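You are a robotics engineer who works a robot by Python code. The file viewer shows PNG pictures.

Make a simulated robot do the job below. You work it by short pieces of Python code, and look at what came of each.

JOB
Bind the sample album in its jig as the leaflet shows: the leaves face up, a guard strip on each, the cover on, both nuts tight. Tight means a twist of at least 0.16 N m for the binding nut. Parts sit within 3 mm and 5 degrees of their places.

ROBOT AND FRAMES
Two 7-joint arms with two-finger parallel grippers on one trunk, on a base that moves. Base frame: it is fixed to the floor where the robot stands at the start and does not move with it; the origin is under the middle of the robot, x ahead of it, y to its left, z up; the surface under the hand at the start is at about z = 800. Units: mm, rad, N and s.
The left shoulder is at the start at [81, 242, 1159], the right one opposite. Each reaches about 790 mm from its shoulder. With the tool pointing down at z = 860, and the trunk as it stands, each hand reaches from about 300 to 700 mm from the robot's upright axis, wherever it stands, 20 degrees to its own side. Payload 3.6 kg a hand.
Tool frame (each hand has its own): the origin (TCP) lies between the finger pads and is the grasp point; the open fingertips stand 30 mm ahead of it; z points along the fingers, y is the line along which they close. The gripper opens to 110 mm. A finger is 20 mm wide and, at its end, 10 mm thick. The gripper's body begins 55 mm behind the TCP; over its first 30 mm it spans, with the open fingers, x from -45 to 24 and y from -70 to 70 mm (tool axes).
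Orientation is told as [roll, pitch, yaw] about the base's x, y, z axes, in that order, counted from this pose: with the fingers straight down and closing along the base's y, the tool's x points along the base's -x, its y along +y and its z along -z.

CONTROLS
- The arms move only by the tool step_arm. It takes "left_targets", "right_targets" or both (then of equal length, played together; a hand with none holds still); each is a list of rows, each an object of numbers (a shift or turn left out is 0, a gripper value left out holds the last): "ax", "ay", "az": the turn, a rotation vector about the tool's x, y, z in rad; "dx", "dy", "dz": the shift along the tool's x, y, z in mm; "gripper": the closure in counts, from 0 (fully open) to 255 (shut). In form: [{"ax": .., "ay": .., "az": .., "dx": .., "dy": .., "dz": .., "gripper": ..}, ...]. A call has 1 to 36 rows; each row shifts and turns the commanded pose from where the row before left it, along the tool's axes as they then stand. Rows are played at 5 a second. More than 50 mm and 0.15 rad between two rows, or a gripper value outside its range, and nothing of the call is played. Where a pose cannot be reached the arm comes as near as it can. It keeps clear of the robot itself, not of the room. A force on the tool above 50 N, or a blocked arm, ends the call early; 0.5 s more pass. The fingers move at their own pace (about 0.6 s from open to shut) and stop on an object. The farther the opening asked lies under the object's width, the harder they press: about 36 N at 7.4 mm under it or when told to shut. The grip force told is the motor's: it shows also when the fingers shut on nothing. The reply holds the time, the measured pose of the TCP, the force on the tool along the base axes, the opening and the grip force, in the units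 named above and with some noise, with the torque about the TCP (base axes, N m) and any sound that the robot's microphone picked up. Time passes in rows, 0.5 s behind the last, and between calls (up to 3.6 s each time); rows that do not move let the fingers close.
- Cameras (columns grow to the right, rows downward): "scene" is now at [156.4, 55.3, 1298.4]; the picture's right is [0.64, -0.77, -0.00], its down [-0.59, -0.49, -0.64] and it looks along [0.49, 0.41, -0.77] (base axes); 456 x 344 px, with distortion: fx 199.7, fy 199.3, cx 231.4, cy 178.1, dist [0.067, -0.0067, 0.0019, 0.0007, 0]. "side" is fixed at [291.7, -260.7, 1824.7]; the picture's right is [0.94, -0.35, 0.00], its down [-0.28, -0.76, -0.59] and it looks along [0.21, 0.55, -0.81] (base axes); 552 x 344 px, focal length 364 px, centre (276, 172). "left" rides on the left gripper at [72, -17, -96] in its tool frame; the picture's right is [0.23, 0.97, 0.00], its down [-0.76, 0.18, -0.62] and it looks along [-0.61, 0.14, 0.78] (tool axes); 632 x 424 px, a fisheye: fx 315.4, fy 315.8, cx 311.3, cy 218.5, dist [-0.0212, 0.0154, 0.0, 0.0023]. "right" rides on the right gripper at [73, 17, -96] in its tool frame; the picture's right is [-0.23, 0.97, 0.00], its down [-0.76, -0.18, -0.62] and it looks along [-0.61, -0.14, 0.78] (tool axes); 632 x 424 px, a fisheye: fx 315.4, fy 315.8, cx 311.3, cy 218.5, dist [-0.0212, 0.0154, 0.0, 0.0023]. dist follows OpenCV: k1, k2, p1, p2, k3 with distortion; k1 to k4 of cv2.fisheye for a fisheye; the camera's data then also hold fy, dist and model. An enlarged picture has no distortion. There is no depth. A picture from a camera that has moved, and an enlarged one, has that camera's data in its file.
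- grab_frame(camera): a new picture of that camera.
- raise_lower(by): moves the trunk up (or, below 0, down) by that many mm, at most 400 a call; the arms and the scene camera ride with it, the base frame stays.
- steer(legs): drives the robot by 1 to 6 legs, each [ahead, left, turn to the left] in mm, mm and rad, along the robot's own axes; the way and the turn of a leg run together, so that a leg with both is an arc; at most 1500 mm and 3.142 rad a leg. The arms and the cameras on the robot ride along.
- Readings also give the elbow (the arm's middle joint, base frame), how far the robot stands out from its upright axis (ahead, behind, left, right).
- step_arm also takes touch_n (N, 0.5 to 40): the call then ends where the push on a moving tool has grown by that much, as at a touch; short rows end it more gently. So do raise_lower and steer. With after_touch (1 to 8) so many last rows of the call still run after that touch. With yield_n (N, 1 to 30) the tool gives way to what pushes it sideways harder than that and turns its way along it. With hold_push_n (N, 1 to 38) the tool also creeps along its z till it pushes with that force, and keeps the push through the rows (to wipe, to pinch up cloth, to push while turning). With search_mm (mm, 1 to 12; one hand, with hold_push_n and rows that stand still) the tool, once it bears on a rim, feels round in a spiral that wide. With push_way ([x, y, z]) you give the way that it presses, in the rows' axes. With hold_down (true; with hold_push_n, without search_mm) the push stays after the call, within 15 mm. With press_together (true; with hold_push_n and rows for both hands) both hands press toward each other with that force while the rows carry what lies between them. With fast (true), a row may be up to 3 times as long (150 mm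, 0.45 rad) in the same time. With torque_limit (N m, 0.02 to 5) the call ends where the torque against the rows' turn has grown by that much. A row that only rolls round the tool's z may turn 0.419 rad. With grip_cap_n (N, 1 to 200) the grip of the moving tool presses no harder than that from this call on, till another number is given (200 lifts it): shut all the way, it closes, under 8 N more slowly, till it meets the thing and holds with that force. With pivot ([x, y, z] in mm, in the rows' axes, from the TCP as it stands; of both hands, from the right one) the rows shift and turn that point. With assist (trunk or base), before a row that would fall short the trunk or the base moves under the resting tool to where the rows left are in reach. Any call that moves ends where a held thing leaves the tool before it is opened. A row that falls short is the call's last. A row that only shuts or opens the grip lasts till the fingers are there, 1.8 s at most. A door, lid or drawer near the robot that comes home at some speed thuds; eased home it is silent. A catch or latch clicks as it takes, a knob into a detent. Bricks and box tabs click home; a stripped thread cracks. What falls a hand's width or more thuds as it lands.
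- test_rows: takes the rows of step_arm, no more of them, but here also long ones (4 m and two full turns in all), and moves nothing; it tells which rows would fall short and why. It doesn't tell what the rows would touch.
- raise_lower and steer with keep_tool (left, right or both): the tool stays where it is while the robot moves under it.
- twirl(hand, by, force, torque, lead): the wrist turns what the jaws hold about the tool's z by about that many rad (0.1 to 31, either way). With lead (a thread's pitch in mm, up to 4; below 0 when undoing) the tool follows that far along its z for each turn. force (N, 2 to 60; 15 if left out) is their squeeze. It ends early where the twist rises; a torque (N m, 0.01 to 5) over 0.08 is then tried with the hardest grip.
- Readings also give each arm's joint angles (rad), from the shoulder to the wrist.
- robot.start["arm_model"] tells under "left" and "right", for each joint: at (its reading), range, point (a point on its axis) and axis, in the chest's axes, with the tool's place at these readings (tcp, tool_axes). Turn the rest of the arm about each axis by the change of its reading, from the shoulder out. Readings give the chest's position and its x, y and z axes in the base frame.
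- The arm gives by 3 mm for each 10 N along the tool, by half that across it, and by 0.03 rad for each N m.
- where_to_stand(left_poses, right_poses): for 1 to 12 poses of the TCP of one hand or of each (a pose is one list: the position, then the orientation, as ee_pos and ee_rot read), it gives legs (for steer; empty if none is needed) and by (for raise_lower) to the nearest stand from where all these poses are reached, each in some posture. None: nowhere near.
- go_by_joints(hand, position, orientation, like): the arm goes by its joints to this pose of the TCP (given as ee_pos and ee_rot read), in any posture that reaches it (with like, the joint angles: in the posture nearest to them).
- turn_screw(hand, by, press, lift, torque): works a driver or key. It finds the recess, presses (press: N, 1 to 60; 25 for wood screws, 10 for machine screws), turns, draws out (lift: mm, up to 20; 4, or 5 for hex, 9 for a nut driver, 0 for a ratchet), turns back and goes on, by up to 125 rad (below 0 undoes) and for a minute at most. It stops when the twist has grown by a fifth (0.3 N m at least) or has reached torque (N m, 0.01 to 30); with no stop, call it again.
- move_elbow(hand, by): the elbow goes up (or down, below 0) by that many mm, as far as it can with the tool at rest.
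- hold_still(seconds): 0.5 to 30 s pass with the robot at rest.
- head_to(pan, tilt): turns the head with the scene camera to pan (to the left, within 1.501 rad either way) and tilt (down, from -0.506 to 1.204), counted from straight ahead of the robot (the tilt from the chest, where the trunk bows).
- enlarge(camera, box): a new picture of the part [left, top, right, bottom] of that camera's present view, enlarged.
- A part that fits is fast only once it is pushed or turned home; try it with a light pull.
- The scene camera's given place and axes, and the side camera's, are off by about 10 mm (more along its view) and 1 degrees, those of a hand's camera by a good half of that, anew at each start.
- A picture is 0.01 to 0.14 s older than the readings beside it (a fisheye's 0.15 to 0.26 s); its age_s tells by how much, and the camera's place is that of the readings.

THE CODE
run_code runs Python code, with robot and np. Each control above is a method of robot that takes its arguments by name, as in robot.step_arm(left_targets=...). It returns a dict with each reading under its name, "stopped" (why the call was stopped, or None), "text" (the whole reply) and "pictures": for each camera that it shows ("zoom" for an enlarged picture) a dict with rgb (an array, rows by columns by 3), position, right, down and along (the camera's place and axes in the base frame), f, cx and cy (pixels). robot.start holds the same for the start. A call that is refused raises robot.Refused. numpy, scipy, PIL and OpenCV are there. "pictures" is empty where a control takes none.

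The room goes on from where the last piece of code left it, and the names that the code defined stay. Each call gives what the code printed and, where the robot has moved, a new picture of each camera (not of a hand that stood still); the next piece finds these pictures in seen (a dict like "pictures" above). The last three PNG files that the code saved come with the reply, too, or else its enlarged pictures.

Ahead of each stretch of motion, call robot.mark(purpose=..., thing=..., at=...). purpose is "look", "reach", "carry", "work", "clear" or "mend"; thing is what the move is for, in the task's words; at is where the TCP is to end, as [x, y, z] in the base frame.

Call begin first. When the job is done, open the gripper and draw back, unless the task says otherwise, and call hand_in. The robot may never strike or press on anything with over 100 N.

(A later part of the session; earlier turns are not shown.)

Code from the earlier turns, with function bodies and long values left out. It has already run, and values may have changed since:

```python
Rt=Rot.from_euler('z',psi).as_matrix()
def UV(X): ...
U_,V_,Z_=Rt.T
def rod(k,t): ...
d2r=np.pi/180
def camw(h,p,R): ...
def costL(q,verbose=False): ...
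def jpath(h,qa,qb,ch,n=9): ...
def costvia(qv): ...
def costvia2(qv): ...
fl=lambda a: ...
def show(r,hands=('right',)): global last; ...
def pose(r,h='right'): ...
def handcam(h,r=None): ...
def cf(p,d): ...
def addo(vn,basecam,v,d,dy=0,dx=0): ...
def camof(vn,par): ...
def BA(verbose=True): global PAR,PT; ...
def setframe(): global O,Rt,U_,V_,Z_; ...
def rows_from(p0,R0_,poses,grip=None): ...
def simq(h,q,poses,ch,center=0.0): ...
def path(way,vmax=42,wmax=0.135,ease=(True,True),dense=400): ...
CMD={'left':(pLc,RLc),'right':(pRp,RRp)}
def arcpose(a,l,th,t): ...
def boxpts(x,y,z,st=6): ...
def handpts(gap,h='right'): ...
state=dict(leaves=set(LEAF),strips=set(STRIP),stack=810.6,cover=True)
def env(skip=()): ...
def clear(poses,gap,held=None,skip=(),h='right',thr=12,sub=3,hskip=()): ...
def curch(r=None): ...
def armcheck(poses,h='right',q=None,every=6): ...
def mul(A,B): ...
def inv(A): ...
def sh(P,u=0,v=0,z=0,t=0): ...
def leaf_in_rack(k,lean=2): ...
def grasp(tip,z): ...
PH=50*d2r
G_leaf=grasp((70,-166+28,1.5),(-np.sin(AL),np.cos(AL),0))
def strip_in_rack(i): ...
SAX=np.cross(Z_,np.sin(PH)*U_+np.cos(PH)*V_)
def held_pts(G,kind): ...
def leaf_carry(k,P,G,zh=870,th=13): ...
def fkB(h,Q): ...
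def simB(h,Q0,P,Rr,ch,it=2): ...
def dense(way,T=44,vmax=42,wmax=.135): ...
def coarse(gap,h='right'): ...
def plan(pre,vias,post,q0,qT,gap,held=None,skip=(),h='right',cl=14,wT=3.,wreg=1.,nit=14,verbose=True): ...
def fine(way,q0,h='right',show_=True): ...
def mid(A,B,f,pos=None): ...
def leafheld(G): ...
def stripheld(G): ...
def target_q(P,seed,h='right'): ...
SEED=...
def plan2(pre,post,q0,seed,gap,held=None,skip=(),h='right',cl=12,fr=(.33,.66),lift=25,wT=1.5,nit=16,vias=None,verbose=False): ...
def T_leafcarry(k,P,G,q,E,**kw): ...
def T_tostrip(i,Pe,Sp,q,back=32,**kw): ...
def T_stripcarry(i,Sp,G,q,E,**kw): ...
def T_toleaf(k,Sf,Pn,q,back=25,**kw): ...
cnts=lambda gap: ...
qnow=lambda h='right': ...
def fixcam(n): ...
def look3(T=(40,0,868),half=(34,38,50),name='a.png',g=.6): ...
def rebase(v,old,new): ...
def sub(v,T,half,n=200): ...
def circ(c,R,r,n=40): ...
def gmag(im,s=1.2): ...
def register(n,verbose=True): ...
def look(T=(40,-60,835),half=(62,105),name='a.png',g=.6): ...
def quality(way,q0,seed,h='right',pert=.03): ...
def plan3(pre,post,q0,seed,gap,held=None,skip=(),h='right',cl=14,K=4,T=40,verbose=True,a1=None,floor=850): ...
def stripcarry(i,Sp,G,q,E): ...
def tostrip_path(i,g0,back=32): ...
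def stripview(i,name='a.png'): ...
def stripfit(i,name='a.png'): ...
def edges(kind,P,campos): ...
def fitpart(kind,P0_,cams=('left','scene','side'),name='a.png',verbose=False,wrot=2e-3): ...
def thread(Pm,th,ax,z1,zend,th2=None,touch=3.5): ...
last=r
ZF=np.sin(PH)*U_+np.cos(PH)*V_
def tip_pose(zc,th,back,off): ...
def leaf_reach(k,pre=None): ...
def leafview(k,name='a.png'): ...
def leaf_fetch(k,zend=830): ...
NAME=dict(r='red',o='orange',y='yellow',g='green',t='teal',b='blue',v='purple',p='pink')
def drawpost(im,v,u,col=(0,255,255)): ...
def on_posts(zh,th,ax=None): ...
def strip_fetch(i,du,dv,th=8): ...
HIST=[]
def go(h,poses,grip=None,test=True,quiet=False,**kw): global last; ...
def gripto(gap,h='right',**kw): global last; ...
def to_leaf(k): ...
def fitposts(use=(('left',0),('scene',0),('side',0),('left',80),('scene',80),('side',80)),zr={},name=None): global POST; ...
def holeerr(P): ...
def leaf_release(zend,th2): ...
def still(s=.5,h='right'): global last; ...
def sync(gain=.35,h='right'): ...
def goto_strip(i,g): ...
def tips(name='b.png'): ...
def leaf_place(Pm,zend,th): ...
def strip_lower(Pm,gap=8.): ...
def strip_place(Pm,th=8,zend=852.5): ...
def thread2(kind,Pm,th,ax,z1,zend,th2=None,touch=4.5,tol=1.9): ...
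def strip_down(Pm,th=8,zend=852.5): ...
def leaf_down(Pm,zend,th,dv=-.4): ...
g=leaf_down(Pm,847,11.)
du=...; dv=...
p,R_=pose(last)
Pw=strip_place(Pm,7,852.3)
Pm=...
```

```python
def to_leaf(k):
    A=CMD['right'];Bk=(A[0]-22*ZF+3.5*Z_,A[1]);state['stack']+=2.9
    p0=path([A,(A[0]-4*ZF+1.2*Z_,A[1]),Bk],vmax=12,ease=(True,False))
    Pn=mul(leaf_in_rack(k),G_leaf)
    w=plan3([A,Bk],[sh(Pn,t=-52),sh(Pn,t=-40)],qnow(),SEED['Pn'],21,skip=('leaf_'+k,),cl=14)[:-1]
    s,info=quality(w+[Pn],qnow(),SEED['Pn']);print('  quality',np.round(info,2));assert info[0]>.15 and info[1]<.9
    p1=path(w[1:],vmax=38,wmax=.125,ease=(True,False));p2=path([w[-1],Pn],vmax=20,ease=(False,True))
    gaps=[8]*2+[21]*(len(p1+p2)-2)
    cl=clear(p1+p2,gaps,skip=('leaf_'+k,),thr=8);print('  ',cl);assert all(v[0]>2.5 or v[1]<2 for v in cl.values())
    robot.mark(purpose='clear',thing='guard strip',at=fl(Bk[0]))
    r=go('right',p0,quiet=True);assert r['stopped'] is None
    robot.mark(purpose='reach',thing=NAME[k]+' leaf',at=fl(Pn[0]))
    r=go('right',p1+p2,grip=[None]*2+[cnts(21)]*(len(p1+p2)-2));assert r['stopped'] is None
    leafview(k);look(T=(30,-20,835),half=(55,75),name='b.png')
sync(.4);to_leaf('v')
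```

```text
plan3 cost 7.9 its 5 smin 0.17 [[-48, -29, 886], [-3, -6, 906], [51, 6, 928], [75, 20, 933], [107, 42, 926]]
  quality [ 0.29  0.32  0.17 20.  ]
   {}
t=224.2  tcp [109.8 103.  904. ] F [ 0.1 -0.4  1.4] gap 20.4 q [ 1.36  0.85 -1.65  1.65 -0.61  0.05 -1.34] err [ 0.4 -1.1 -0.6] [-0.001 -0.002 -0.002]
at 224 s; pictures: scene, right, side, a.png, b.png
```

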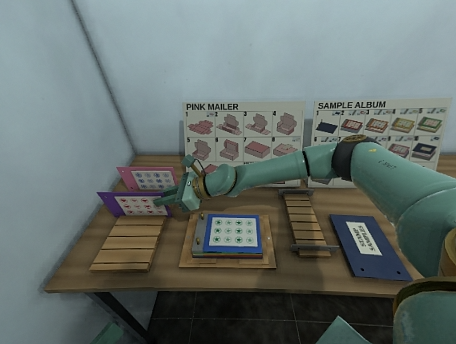

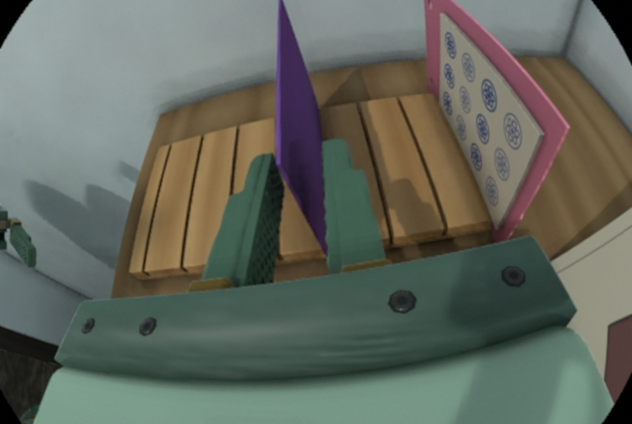

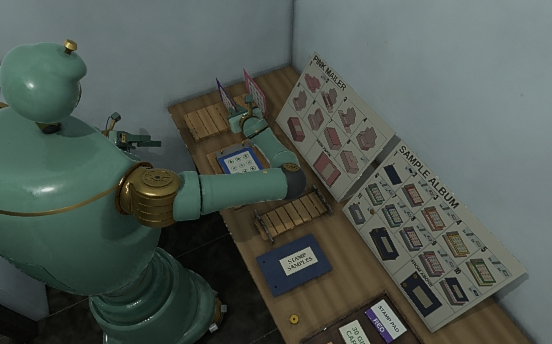

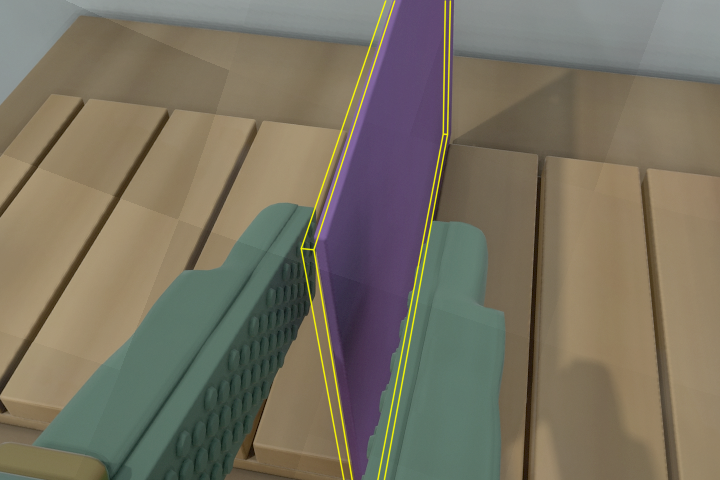

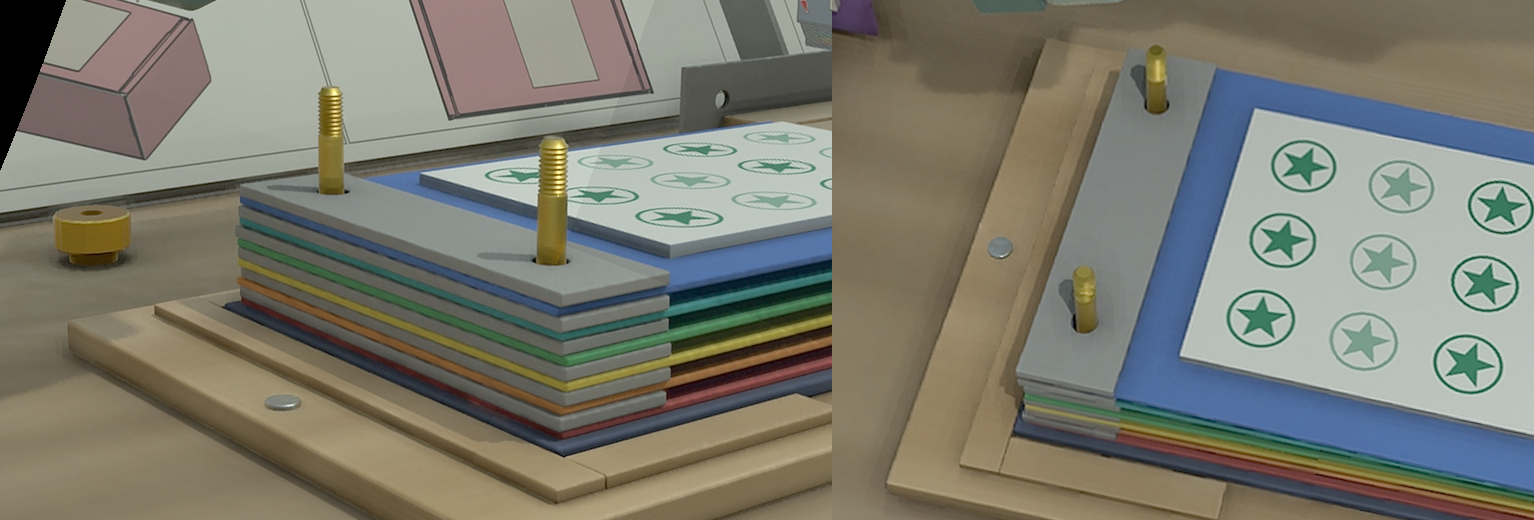

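```python
fitposts(use=(('left',0),('scene',0),('left',80),('scene',80)));print(state)
Pm=leaf_fetch('v',850);print(holeerr(Pm),HIST[-1][1].round(3))
```

```text
posts u 0.32 v 0.73 0.38 res [ 0.1  -0.13 -0.11  0.17]
{'leaves': {'p', 'v'}, 'strips': {1, 8}, 'stack': 839.3999999999997, 'cover': True}
t=225.2 grip: gap 3.9 force 36.7 F [-0.1  0.1 -0.1]
  quality [ 0.61  0.2   0.16 19.  ]
   {('held', 'lrack'): (1.6, 0)}
t=229.7  tcp [  79.3 -159.5  914.6] F [-0.2 -0.1 -1. ] gap 3.9 q [ 1.04  1.47 -1.49  1.74 -0.31  1.09 -0.81] err [ 0.6  0.6 -0.2] [ 0.001 -0.006  0.002]
  holes [  0.73   1.01 873.44] [ 80.73   0.97 873.89] normal [-0.005  0.23   0.973] score 0.667
[0.407 0.283 0.593] [ 0.59   0.578 -0.246  0.001 -0.006  0.002]
at 230 s; pictures: scene, right, side, a.png
```

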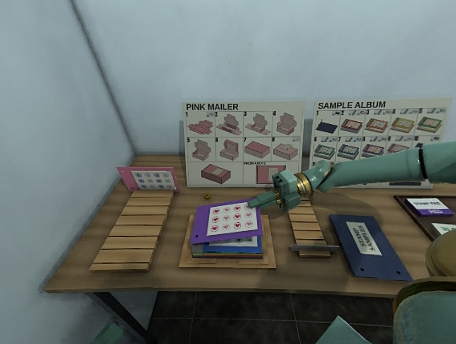

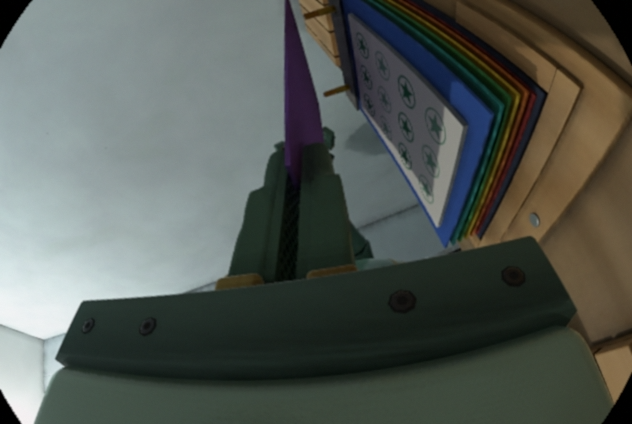

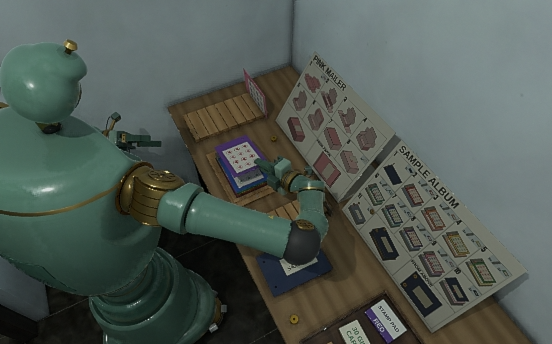

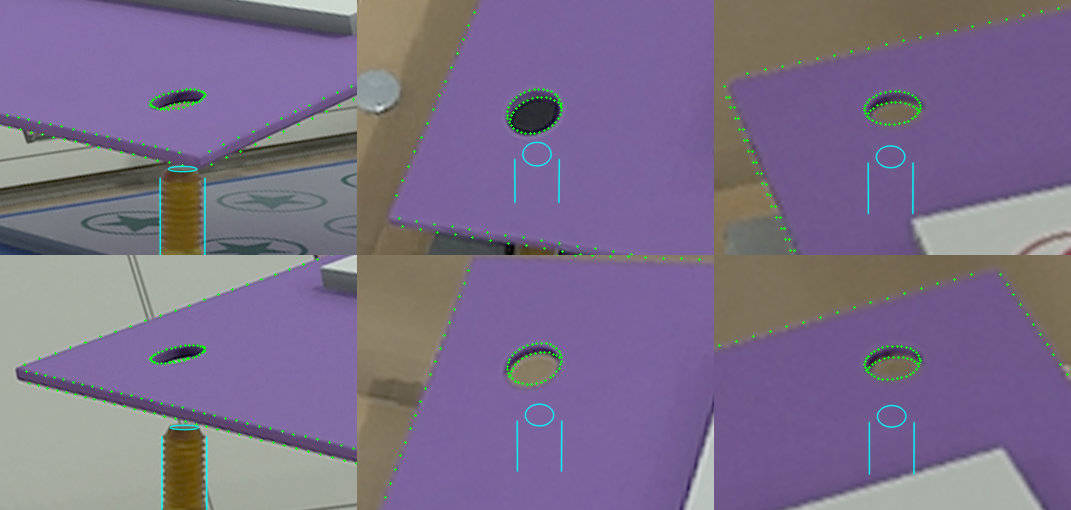

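```python
def thread2(kind,Pm,th,ax,z1,zend,th2=None,touch=4.5,tol=1.9,tol0=1.2):
    th2=th if th2 is None else th2
    def GE(Pm):
        sync(.3);return mul(inv(Pm),mid(CMD['right'],pose(last),.85))
    for it in range(2):
        if np.abs(holeerr(Pm)).max()<(tol0 if it==0 else tol): break
        Ge=GE(Pm);T=mul(on_posts(z1,th,ax),Ge)
        r=go('right',path([CMD['right'],T],vmax=4,ease=(False,False))+[T,T],touch_n=touch,quiet=True);assert r['stopped'] is None
        Pm=fitpart(kind,on_posts(z1,th,ax),wrot=1e-3);print('  left over',holeerr(Pm).round(2),HIST[-1][1].round(3))
    assert np.abs(holeerr(Pm)).max()<2.5
    Ge=GE(Pm);z0=UV(Pm[0])[2]
    T1=mul(on_posts(min(z0-.3,z1+1),th,ax),Ge);T2=mul(on_posts(max(z1-(12 if kind!='strip' else 18),zend+1),th,ax),Ge);T3=mul(on_posts(zend,th2,ax),Ge)
    pp=([mid(CMD['right'],T1,.5)] if np.linalg.norm(T1[0]-CMD['right'][0])>5 else [])+[T1]+path([T1,T2,T3],vmax=5);print('  ',clear(pp[-1:],4,thr=6))
    return go('right',pp+[pp[-1]],touch_n=touch)
g=leaf_place(Pm,849,11.);print(g)
if g is not None: du,dv=goto_strip(1,g);print(du,dv)
else: Pm=fitpart('leaf',on_posts(UV(pose(last)[0])[2]-33,11));print(holeerr(Pm))
```

```text
{}
t=231.8 stopped in row 8 (right hand): the force on the tool changed by as much as was asked; the commanded pose now lies on the row's line, as far along as the tool got tcp [  78.5 -163.1  894.7] F [ 0.3 -0.1 -0.9] gap 3.9 q [ 0.98  1.42 -1.5   1.66 -0.26  1.16 -0.94] err [ 0.2 -1.4 -0. ] [0.008 0.001 0.008]
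None
  holes [  1.46   1.39 859.27] [ 81.46   1.37 859.54] normal [-0.003  0.182  0.983] score 0.631
[1.137 0.662 0.992]
at 232 s; pictures: scene, right, side, a.png
```

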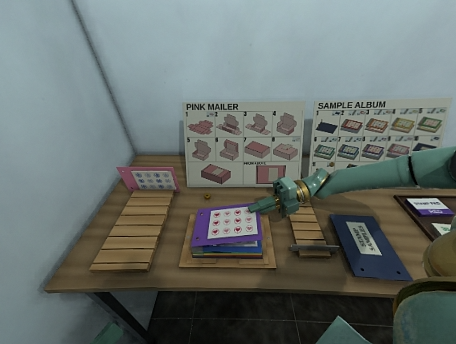

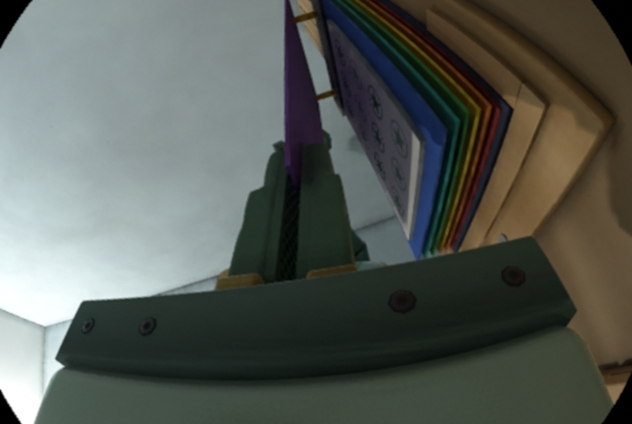

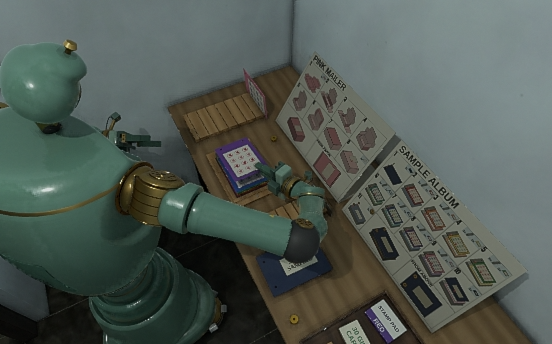

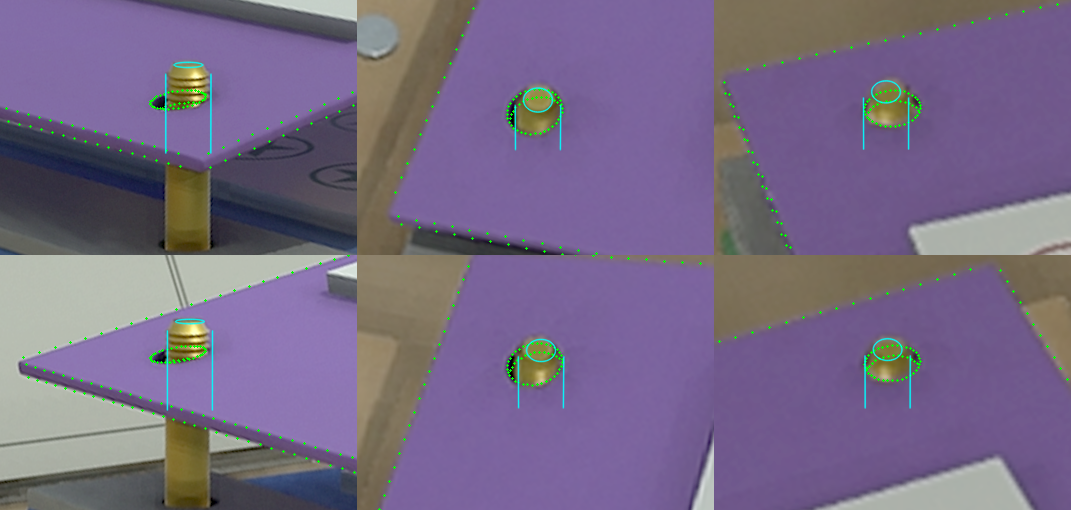

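```python
g=leaf_down(Pm,849,11.,dv=-.2)
if g is not None: du,dv=goto_strip(1,g);print(du,dv)
```

```text
t=233.2  tcp [  76.7 -164.1  883.9] F [ 1.1  1.5 -0.4] gap 3.9 q [ 0.96  1.4  -1.5   1.65 -0.24  1.16 -0.97] err [-0.1 -0.1 -1.8] [ 0.008  0.003 -0.006]
  holes [ -1.34  -0.67 853.14] [ 78.66  -1.16 853.32] normal [-0.001  0.183  0.983] score 0.492
Traceback (most recent call last):
  File "code121", line 1, in <module>
    g=leaf_down(Pm,849,11.,dv=-.2)
  File "code115", line 7, in leaf_down
    return leaf_release(zend,th)
  File "code80", line 18, in leaf_release
    Pc=fitpart('leaf',on_posts(zend,th2),name='b.png');assert abs(UV(Pc[0])[2]-zend)<3.5
                                                              ^^^^^^^^^^^^^^^^^^^^^^^^^^
AssertionError
at 233 s; pictures: scene, right, side, b.png
```

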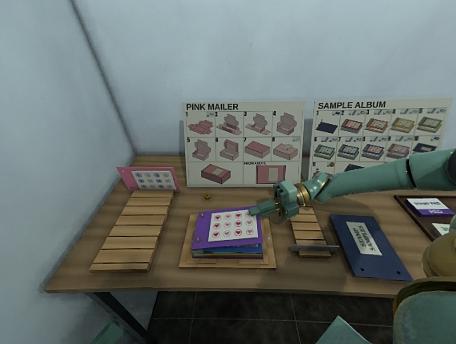

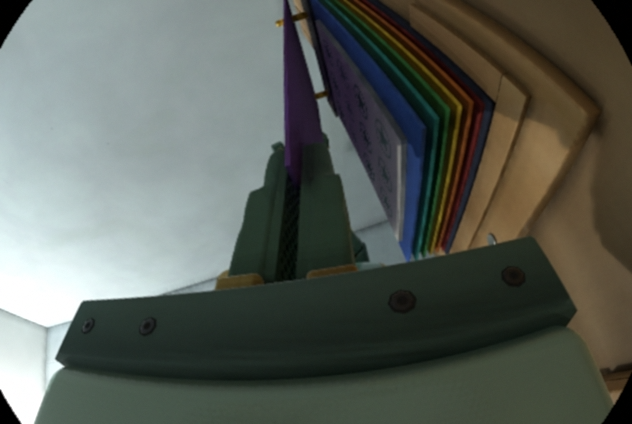

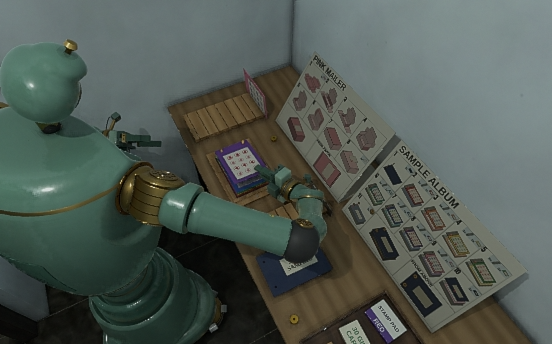

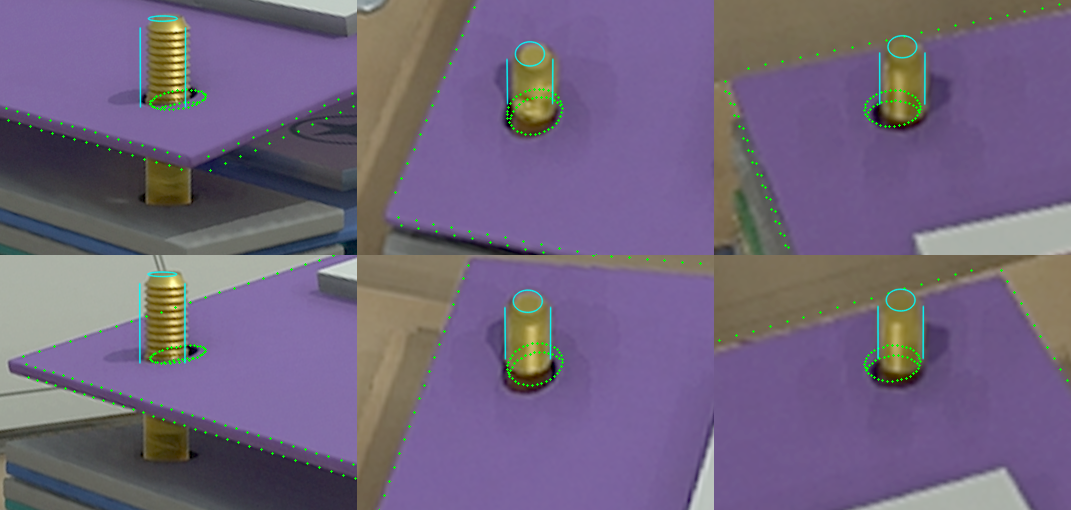

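```python
Pc=fitpart('leaf',on_posts(851,11),name='b.png');print(holeerr(Pc))
look(T=(30,-20,835),half=(55,75),name='c.png')
```

```text
holes [ -0.57  -0.34 853.4 ] [ 79.43  -0.73 853.28] normal [0.002 0.179 0.984] score 0.521
[-0.891 -1.066 -1.113]
at 233 s; pictures: b.png, c.png
```

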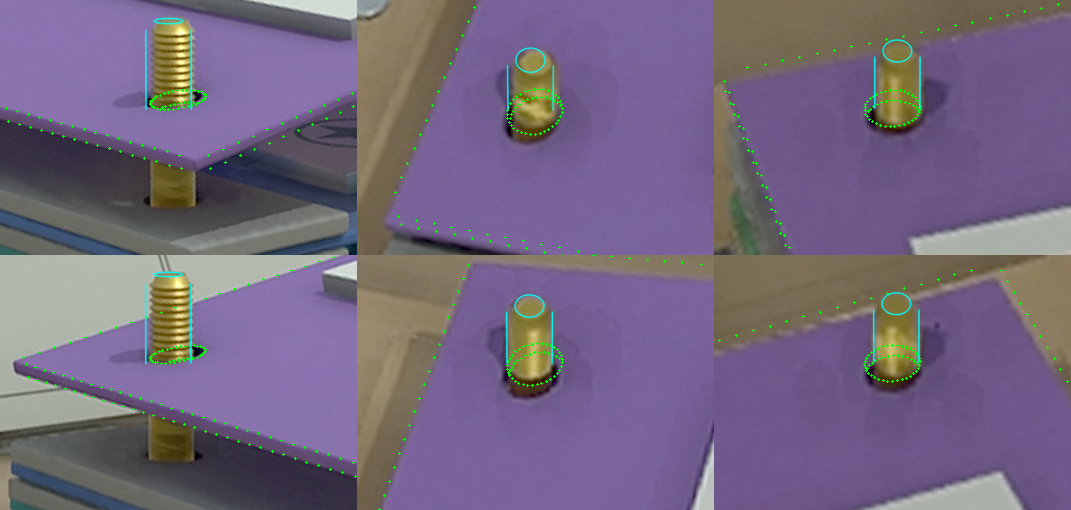

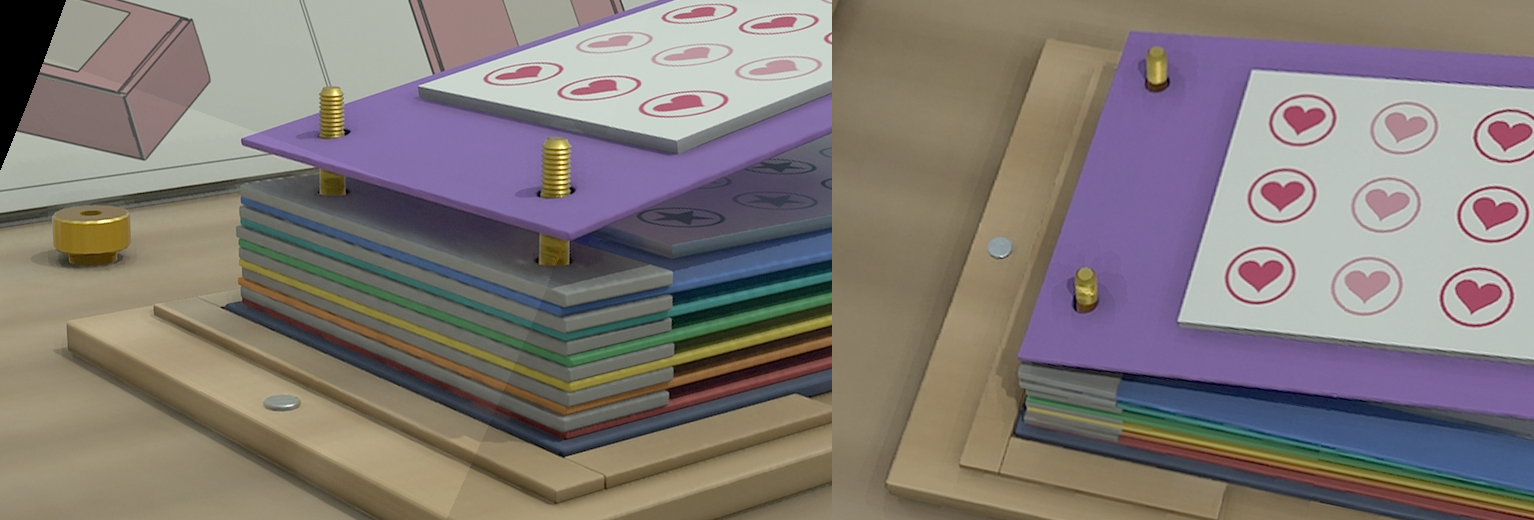

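```python
def leaf_release(zend,th2,fit=True):
    Pc=on_posts(zend,th2)
    if fit:
        Pf=fitpart('leaf',Pc,name='b.png');assert abs(UV(Pf[0])[2]-zend)<5
    ztip=UV(CMD['right'][0])[2]-28.3*np.sin(th2*d2r)
    g=float(min(88,2*((ztip-state['stack']-3)/np.cos(th2*d2r)-12)));print('  tip z %.1f open to %.0f'%(ztip,g))
    robot.mark(purpose='clear',thing='leaf',at=fl(sh(CMD['right'],t=-32)[0]))
    n=max(2,int(np.ceil(g/23)));r=go('right',[CMD['right']]*n,grip=[cnts(x) for x in np.linspace(4,g,n+1)[1:]],test=False,quiet=True);return g
sync(.6);print(UV(CMD['right'][0]),CMD['right'][1][:,2]@Rt)
g=leaf_release(850,10.5,False);du,dv=goto_strip(1,g);print(du,dv)
```

```text
[  76.775 -164.011  884.609] [-0.337  0.926 -0.168]
  tip z 879.5 open to 51
  rows 16 margins [1.83 0.48 0.56 0.55 2.51 1.57 0.43] dq/row 0.18 elb zmin 1105 end [ 1.14  2.   -2.01  1.96 -0.29  0.76 -2.57]
{('finger', 'stack'): (3.7, 0)}
t=238.7  tcp [   6.6 -400.2  866.3] F [-0.3 -0.1 -0. ] gap 15.1 q [ 1.09  2.08 -1.93  1.95 -0.35  0.88 -2.57] err [ 0.9 -0.8  0.2] [-0.002 -0.001  0.001]
  posts u -0.01 v -0.28 -0.22 res [ 0.02 -0.02 -0.16 -0.09  0.17 -0.07]
  strip seen du -0.75 dv -0.10; reading-cmd [ 0.45 -0.38  0.12]
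-1.2019913918659488 0.27882594379202785
at 239 s; pictures: scene, right, side, c.png, d.png
```

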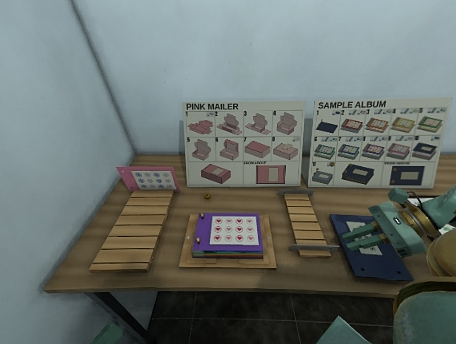

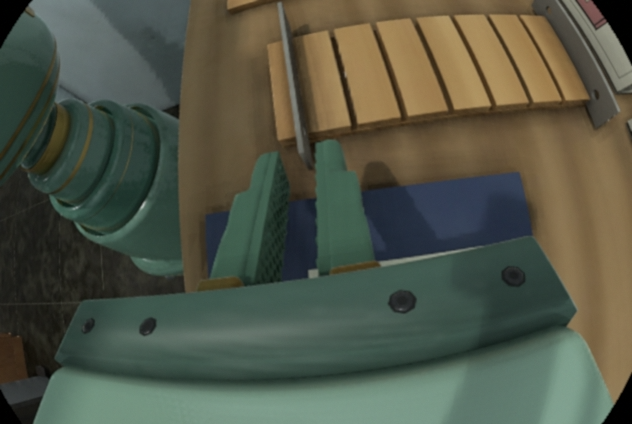

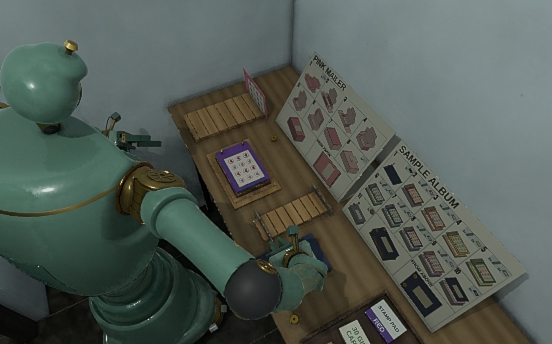

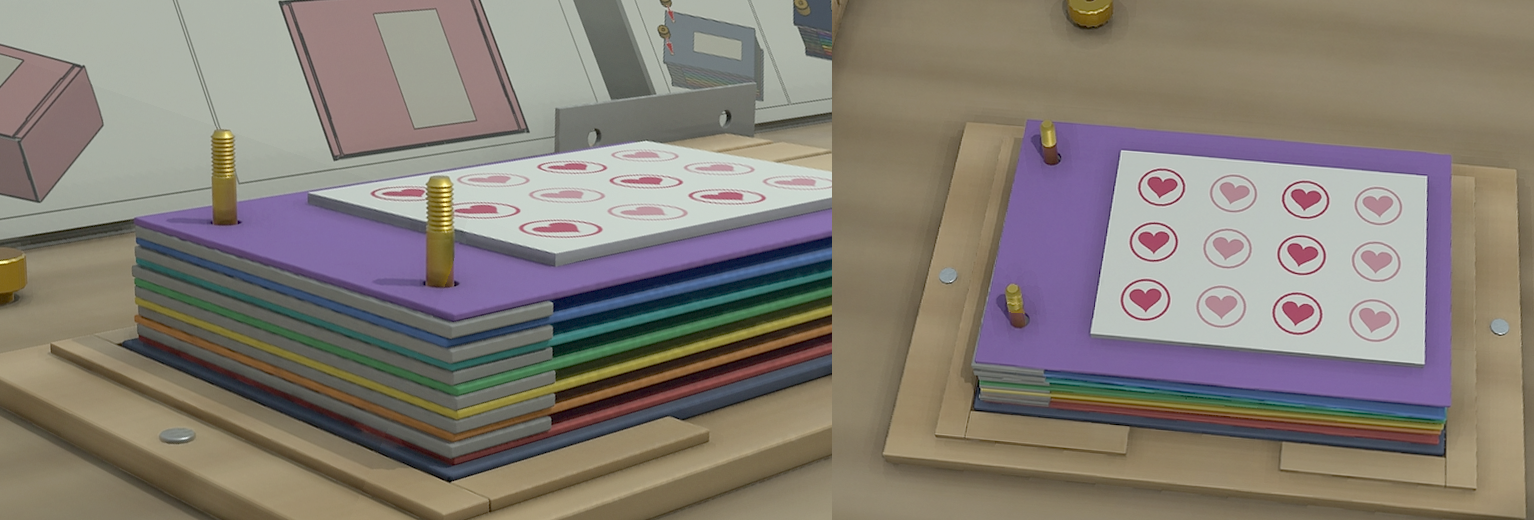

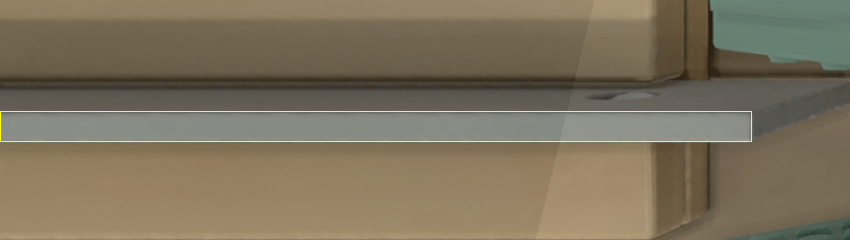

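```python
Pm=strip_fetch(1,du,dv-.7,th=6);print(holeerr(Pm),HIST[-1][1].round(3))
p,R_=pose(last);print('hole in tool',(R_.T@(Pm[0]-p)).round(1))
```

```text
t=240.7 grip: gap 1.9 force 35.9 F [-0.  -0.2 -0.3]
  plan3 cost 10.8 its 11 smin 0.16 [[22, -302, 877], [45, -151, 889], [58, -23, 893], [37, 48, 908], [-2, 18, 900]]
  quality [ 0.29  0.15  0.28 22.  ]
   {('held', 'srack'): (3.3, 0), ('finger', 'postN'): (5.7, 22), ('held', 'postF'): (5.6, 22)}
t=245.8  tcp [-31.7 -19.9 882.3] F [ 0.3  0.  -0.4] gap 1.9 q [ 0.6   0.77 -1.49  2.27 -0.46 -1.71  0.54] err [-0.5  1.2 -0.6] [-0.007 -0.002  0.003]
  holes [ -1.16  -0.71 877.64] [ 78.61  -0.49 871.6 ] normal [0.075 0.072 0.995] score 0.602
[-1.264 -0.425 -0.264] [-0.532  1.242 -0.59  -0.007 -0.002  0.003]
hole in tool [ 5.1  0.8 36. ]
at 246 s; pictures: scene, right, side, a.png
```

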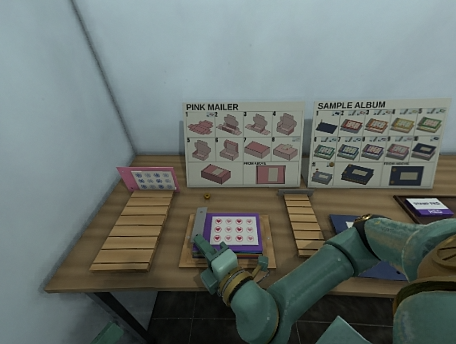

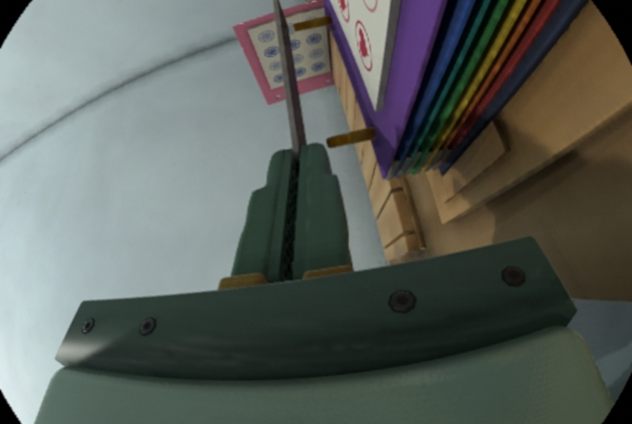

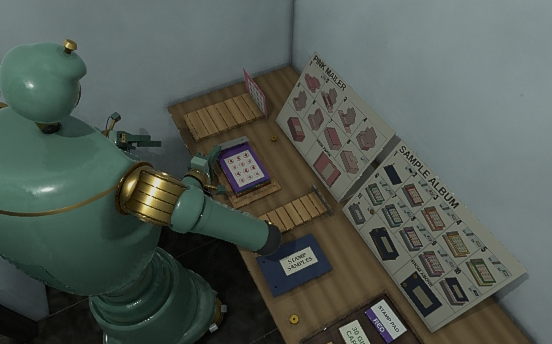

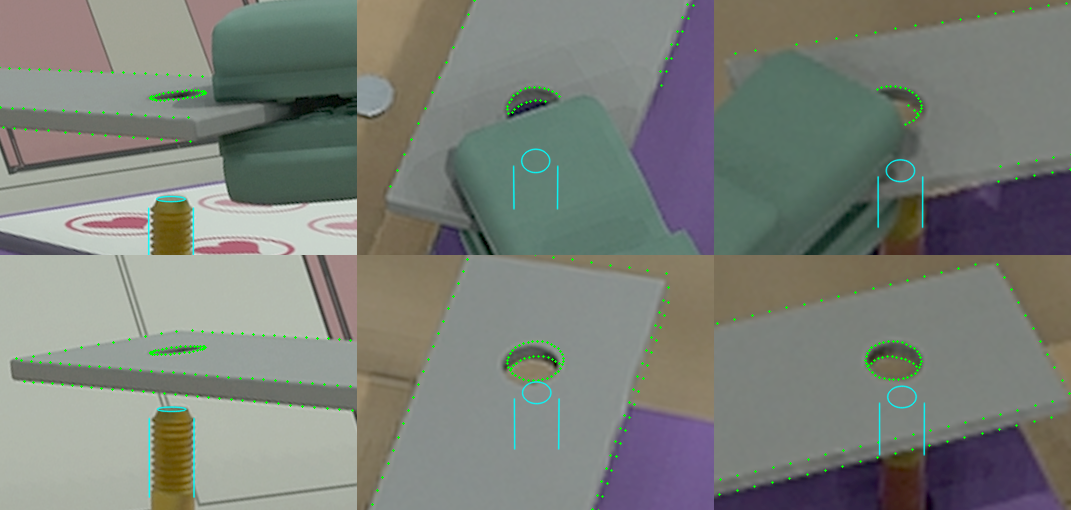

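```python
def strip_place(Pm,th=8,zend=852.5):
    z1=868.3+80*np.sin(th*d2r)*np.sin(PH)
    r=thread2('strip',Pm,th,SAX,z1,zend,touch=5.5,tol0=1.6)
    if r['stopped'] is not None: return None
    Pm=fitpart('strip',on_posts(zend,th,SAX),wrot=5e-4,name='b.png');assert abs(UV(Pm[0])[2]-zend)<3
    Pw=strip_lower(Pm);look(T=(30,-20,835),half=(55,75),name='c.png');return Pw
Pw=strip_place(Pm,6,857.2)
if Pw is None:
    Pm=fitpart('strip',on_posts(UV(pose(last)[0])[2]-5,6,SAX),wrot=5e-4);print(holeerr(Pm))
```

```text
{('finger', 'stack'): (3.0, 0), ('finger', 'postN'): (2.0, 0)}
t=247.5 stopped in row 6 (right hand): the force on the tool changed by as much as was asked; the commanded pose now lies on the row's line, as far along as the tool got tcp [-29.7 -18.9 874.1] F [-0.9  1.   2.2] gap 2.0 q [ 0.61  0.77 -1.51  2.23 -0.49 -1.71  0.58] err [ 0.6  0.6 -0. ] [ 0.002 -0.023  0.005]
  holes [  0.78   1.2  869.35] [ 80.71   1.85 866.16] normal [0.039 0.061 0.997] score 0.737
[0.757 1.485 2.07 ]
at 247 s; pictures: scene, right, side, a.png
```

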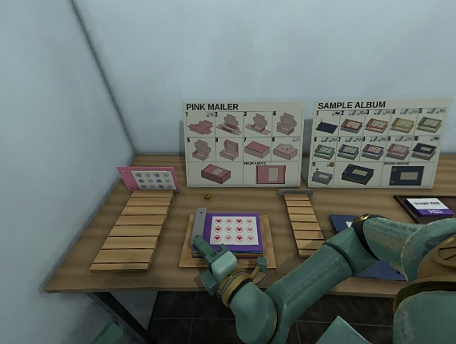

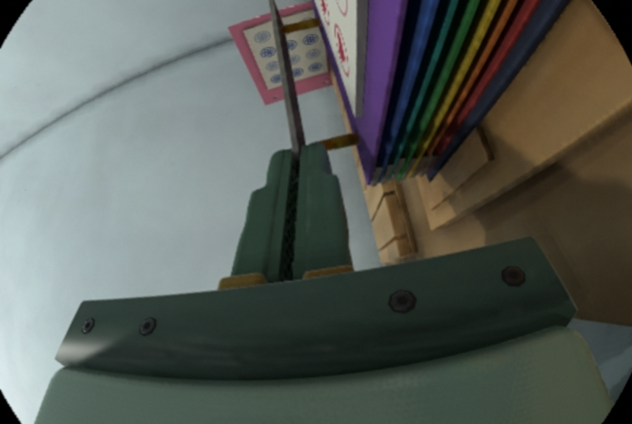

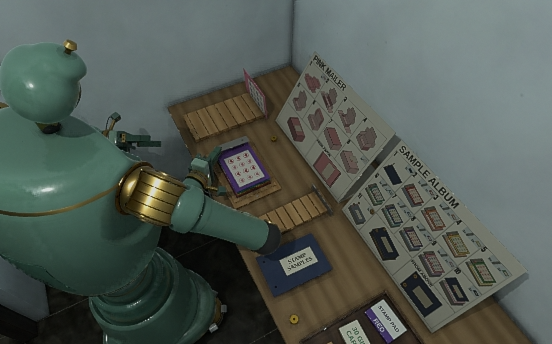

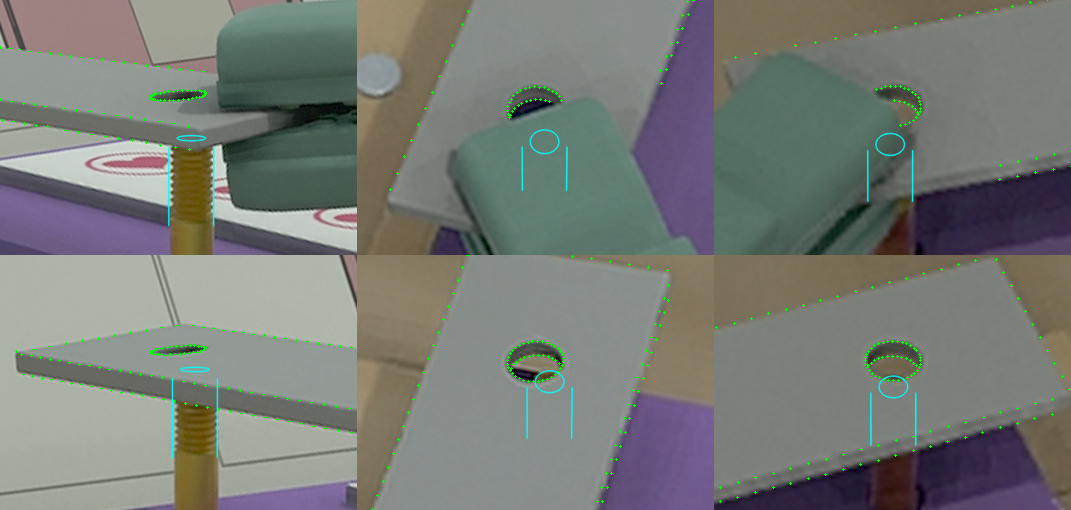

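```python
def shift_to_posts(Pm,gain=1.):
    """hand pose that puts the holes over the posts by a level shift and turn only"""
    e=holeerr(Pm)*gain;A=mid(CMD['right'],pose(last),.5);A=(A[0],CMD['right'][1])
    Rz=rod(Z_,-(e[2]-e[1])/80);c=Pm[0]
    return (c+Rz@(A[0]-c)-e[0]*U_-e[1]*V_,Rz@A[1])
T=shift_to_posts(Pm);z0=UV(Pm[0])[2]
T0=sh(mid(CMD['right'],T,.4),z=2.2);T1=sh(T,z=2.8);T3=sh(T,z=857.2-z0)
pp=[T0,T1]+path([T1,T3],vmax=4)
robot.mark(purpose='mend',thing='guard strip',at=fl(T3[0]))
r=go('right',pp+[pp[-1]]*2,touch_n=6)
Pm=fitpart('strip',on_posts(UV(pose(last)[0])[2]-5,6,SAX),wrot=5e-4);print(holeerr(Pm))
```

```text
t=249.6  tcp [-30.9 -21.  860.7] F [ 0.7 -0.1  0.4] gap 2.2 q [ 0.59  0.76 -1.51  2.2  -0.49 -1.7   0.6 ] err [ 0.1 -0.5 -1.2] [-0.004 -0.001  0.003]
  holes [ -0.75  -0.43 855.45] [ 79.01  -0.7  849.3 ] normal [0.077 0.066 0.995] score 0.683
[-0.863 -0.151 -0.473]
at 250 s; pictures: scene, right, side, a.png
```

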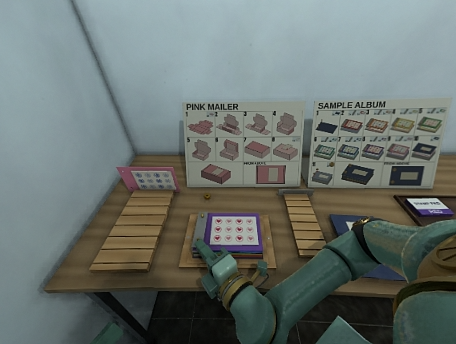

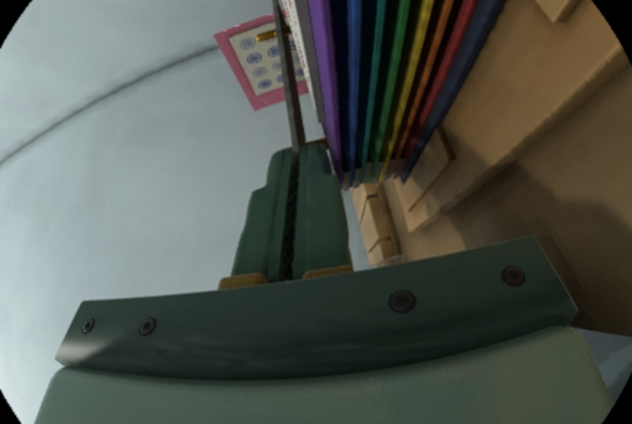

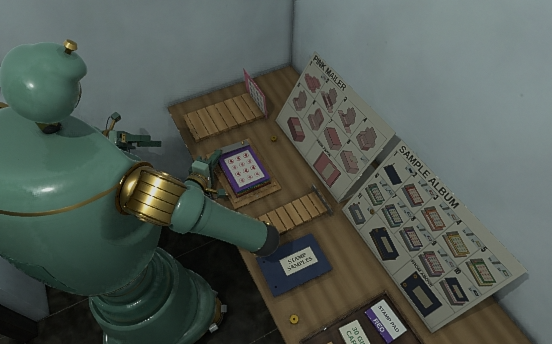

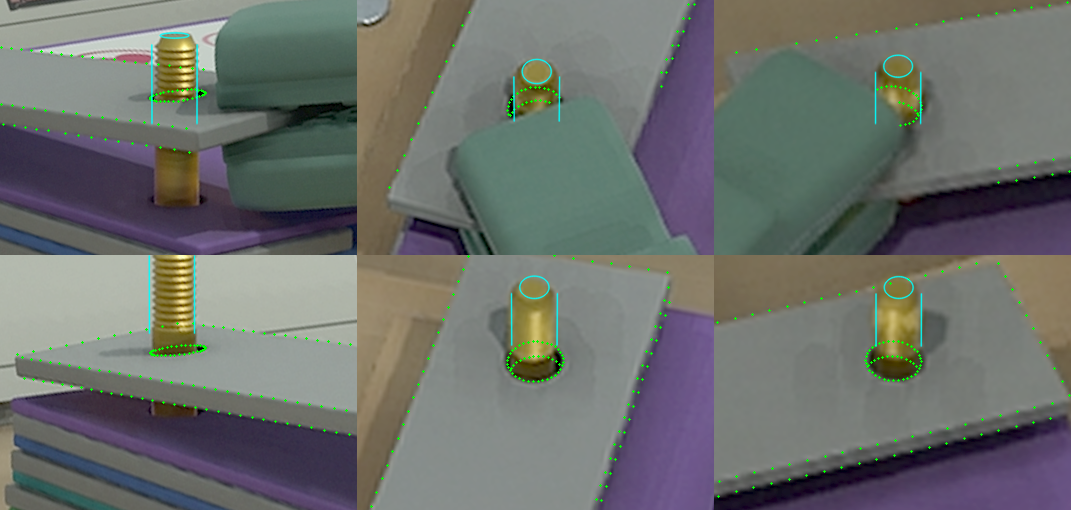

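```python
sync(.4);A=CMD['right'];T=sh(A,z=1.0)
robot.mark(purpose='clear',thing='guard strip',at=fl(T[0]))
r=go('right',[T,T,T],grip=cnts(7.3),touch_n=6)
look(T=(30,-20,835),half=(55,75),name='c.png')
```

```text
t=250.6 stopped in row 2 (right hand): the force on the tool changed by as much as was asked; the commanded pose now lies on the row's line, as far along as the tool got tcp [-30.8 -19.5 862.8] F [ 0.2 -0.1 -0.3] gap 8.1 q [ 0.59  0.75 -1.5   2.2  -0.5  -1.7   0.6 ] err [0.1 1.2 0.4] [ 0.003 -0.005 -0.001]
at 251 s; pictures: scene, right, side, c.png
```

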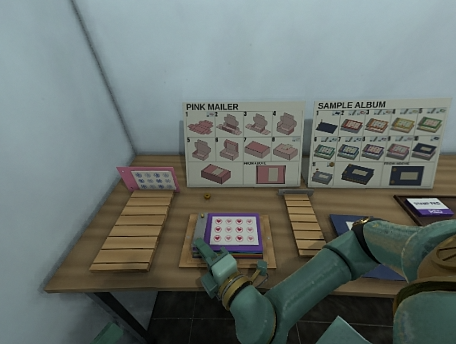

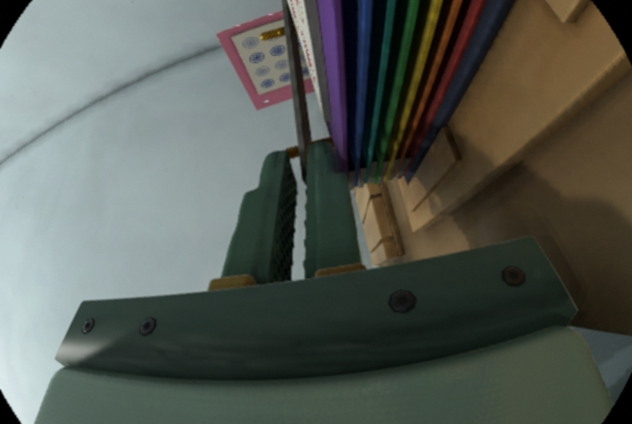

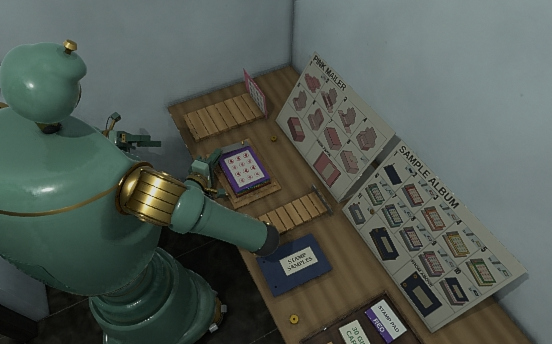

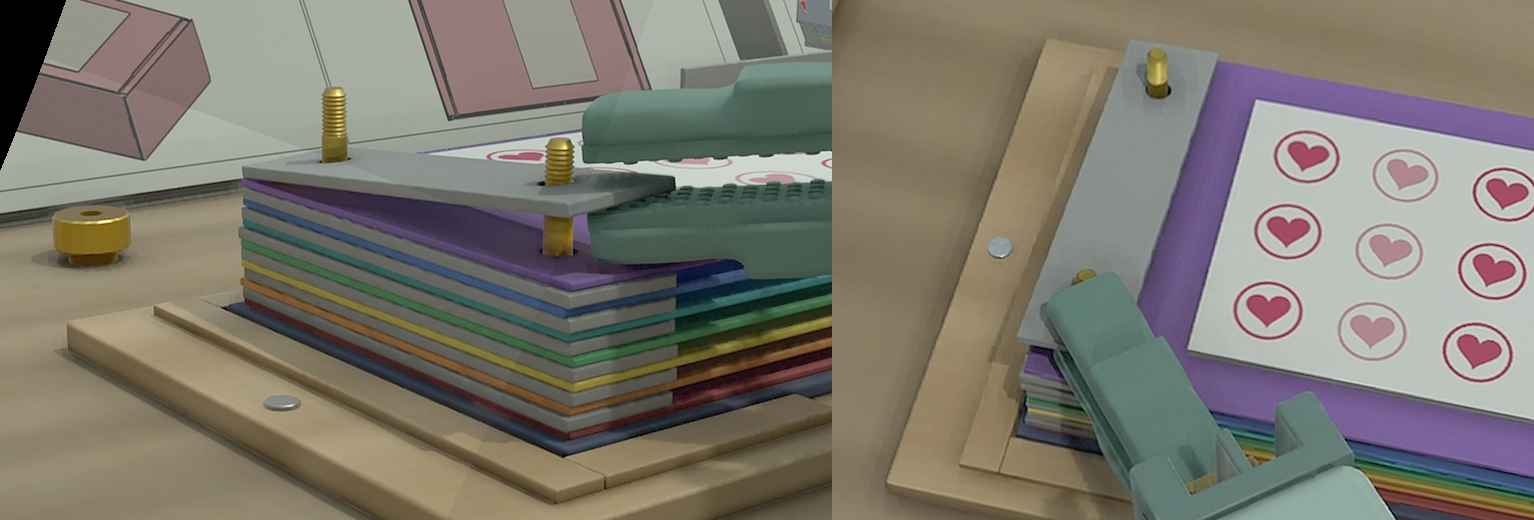

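```python
sync(.4);to_leaf('p')
```

```text
plan3 cost 11.2 its 14 smin 0.17 [[-11, -40, 896], [87, -3, 912], [162, 32, 910], [190, 37, 917], [221, 49, 923]]
  quality [ 0.26  0.25  0.28 22.  ]
   {}
t=257.0  tcp [222.7 104.6 906. ] F [ 1.4 -0.5 -0.6] gap 21.0 q [ 1.28  0.7  -1.38  1.09 -0.67  0.57 -1.65] err [-0.8  0.5  1.4] [ 0.001 -0.001  0.002]
at 257 s; pictures: scene, right, side, a.png, b.png
```

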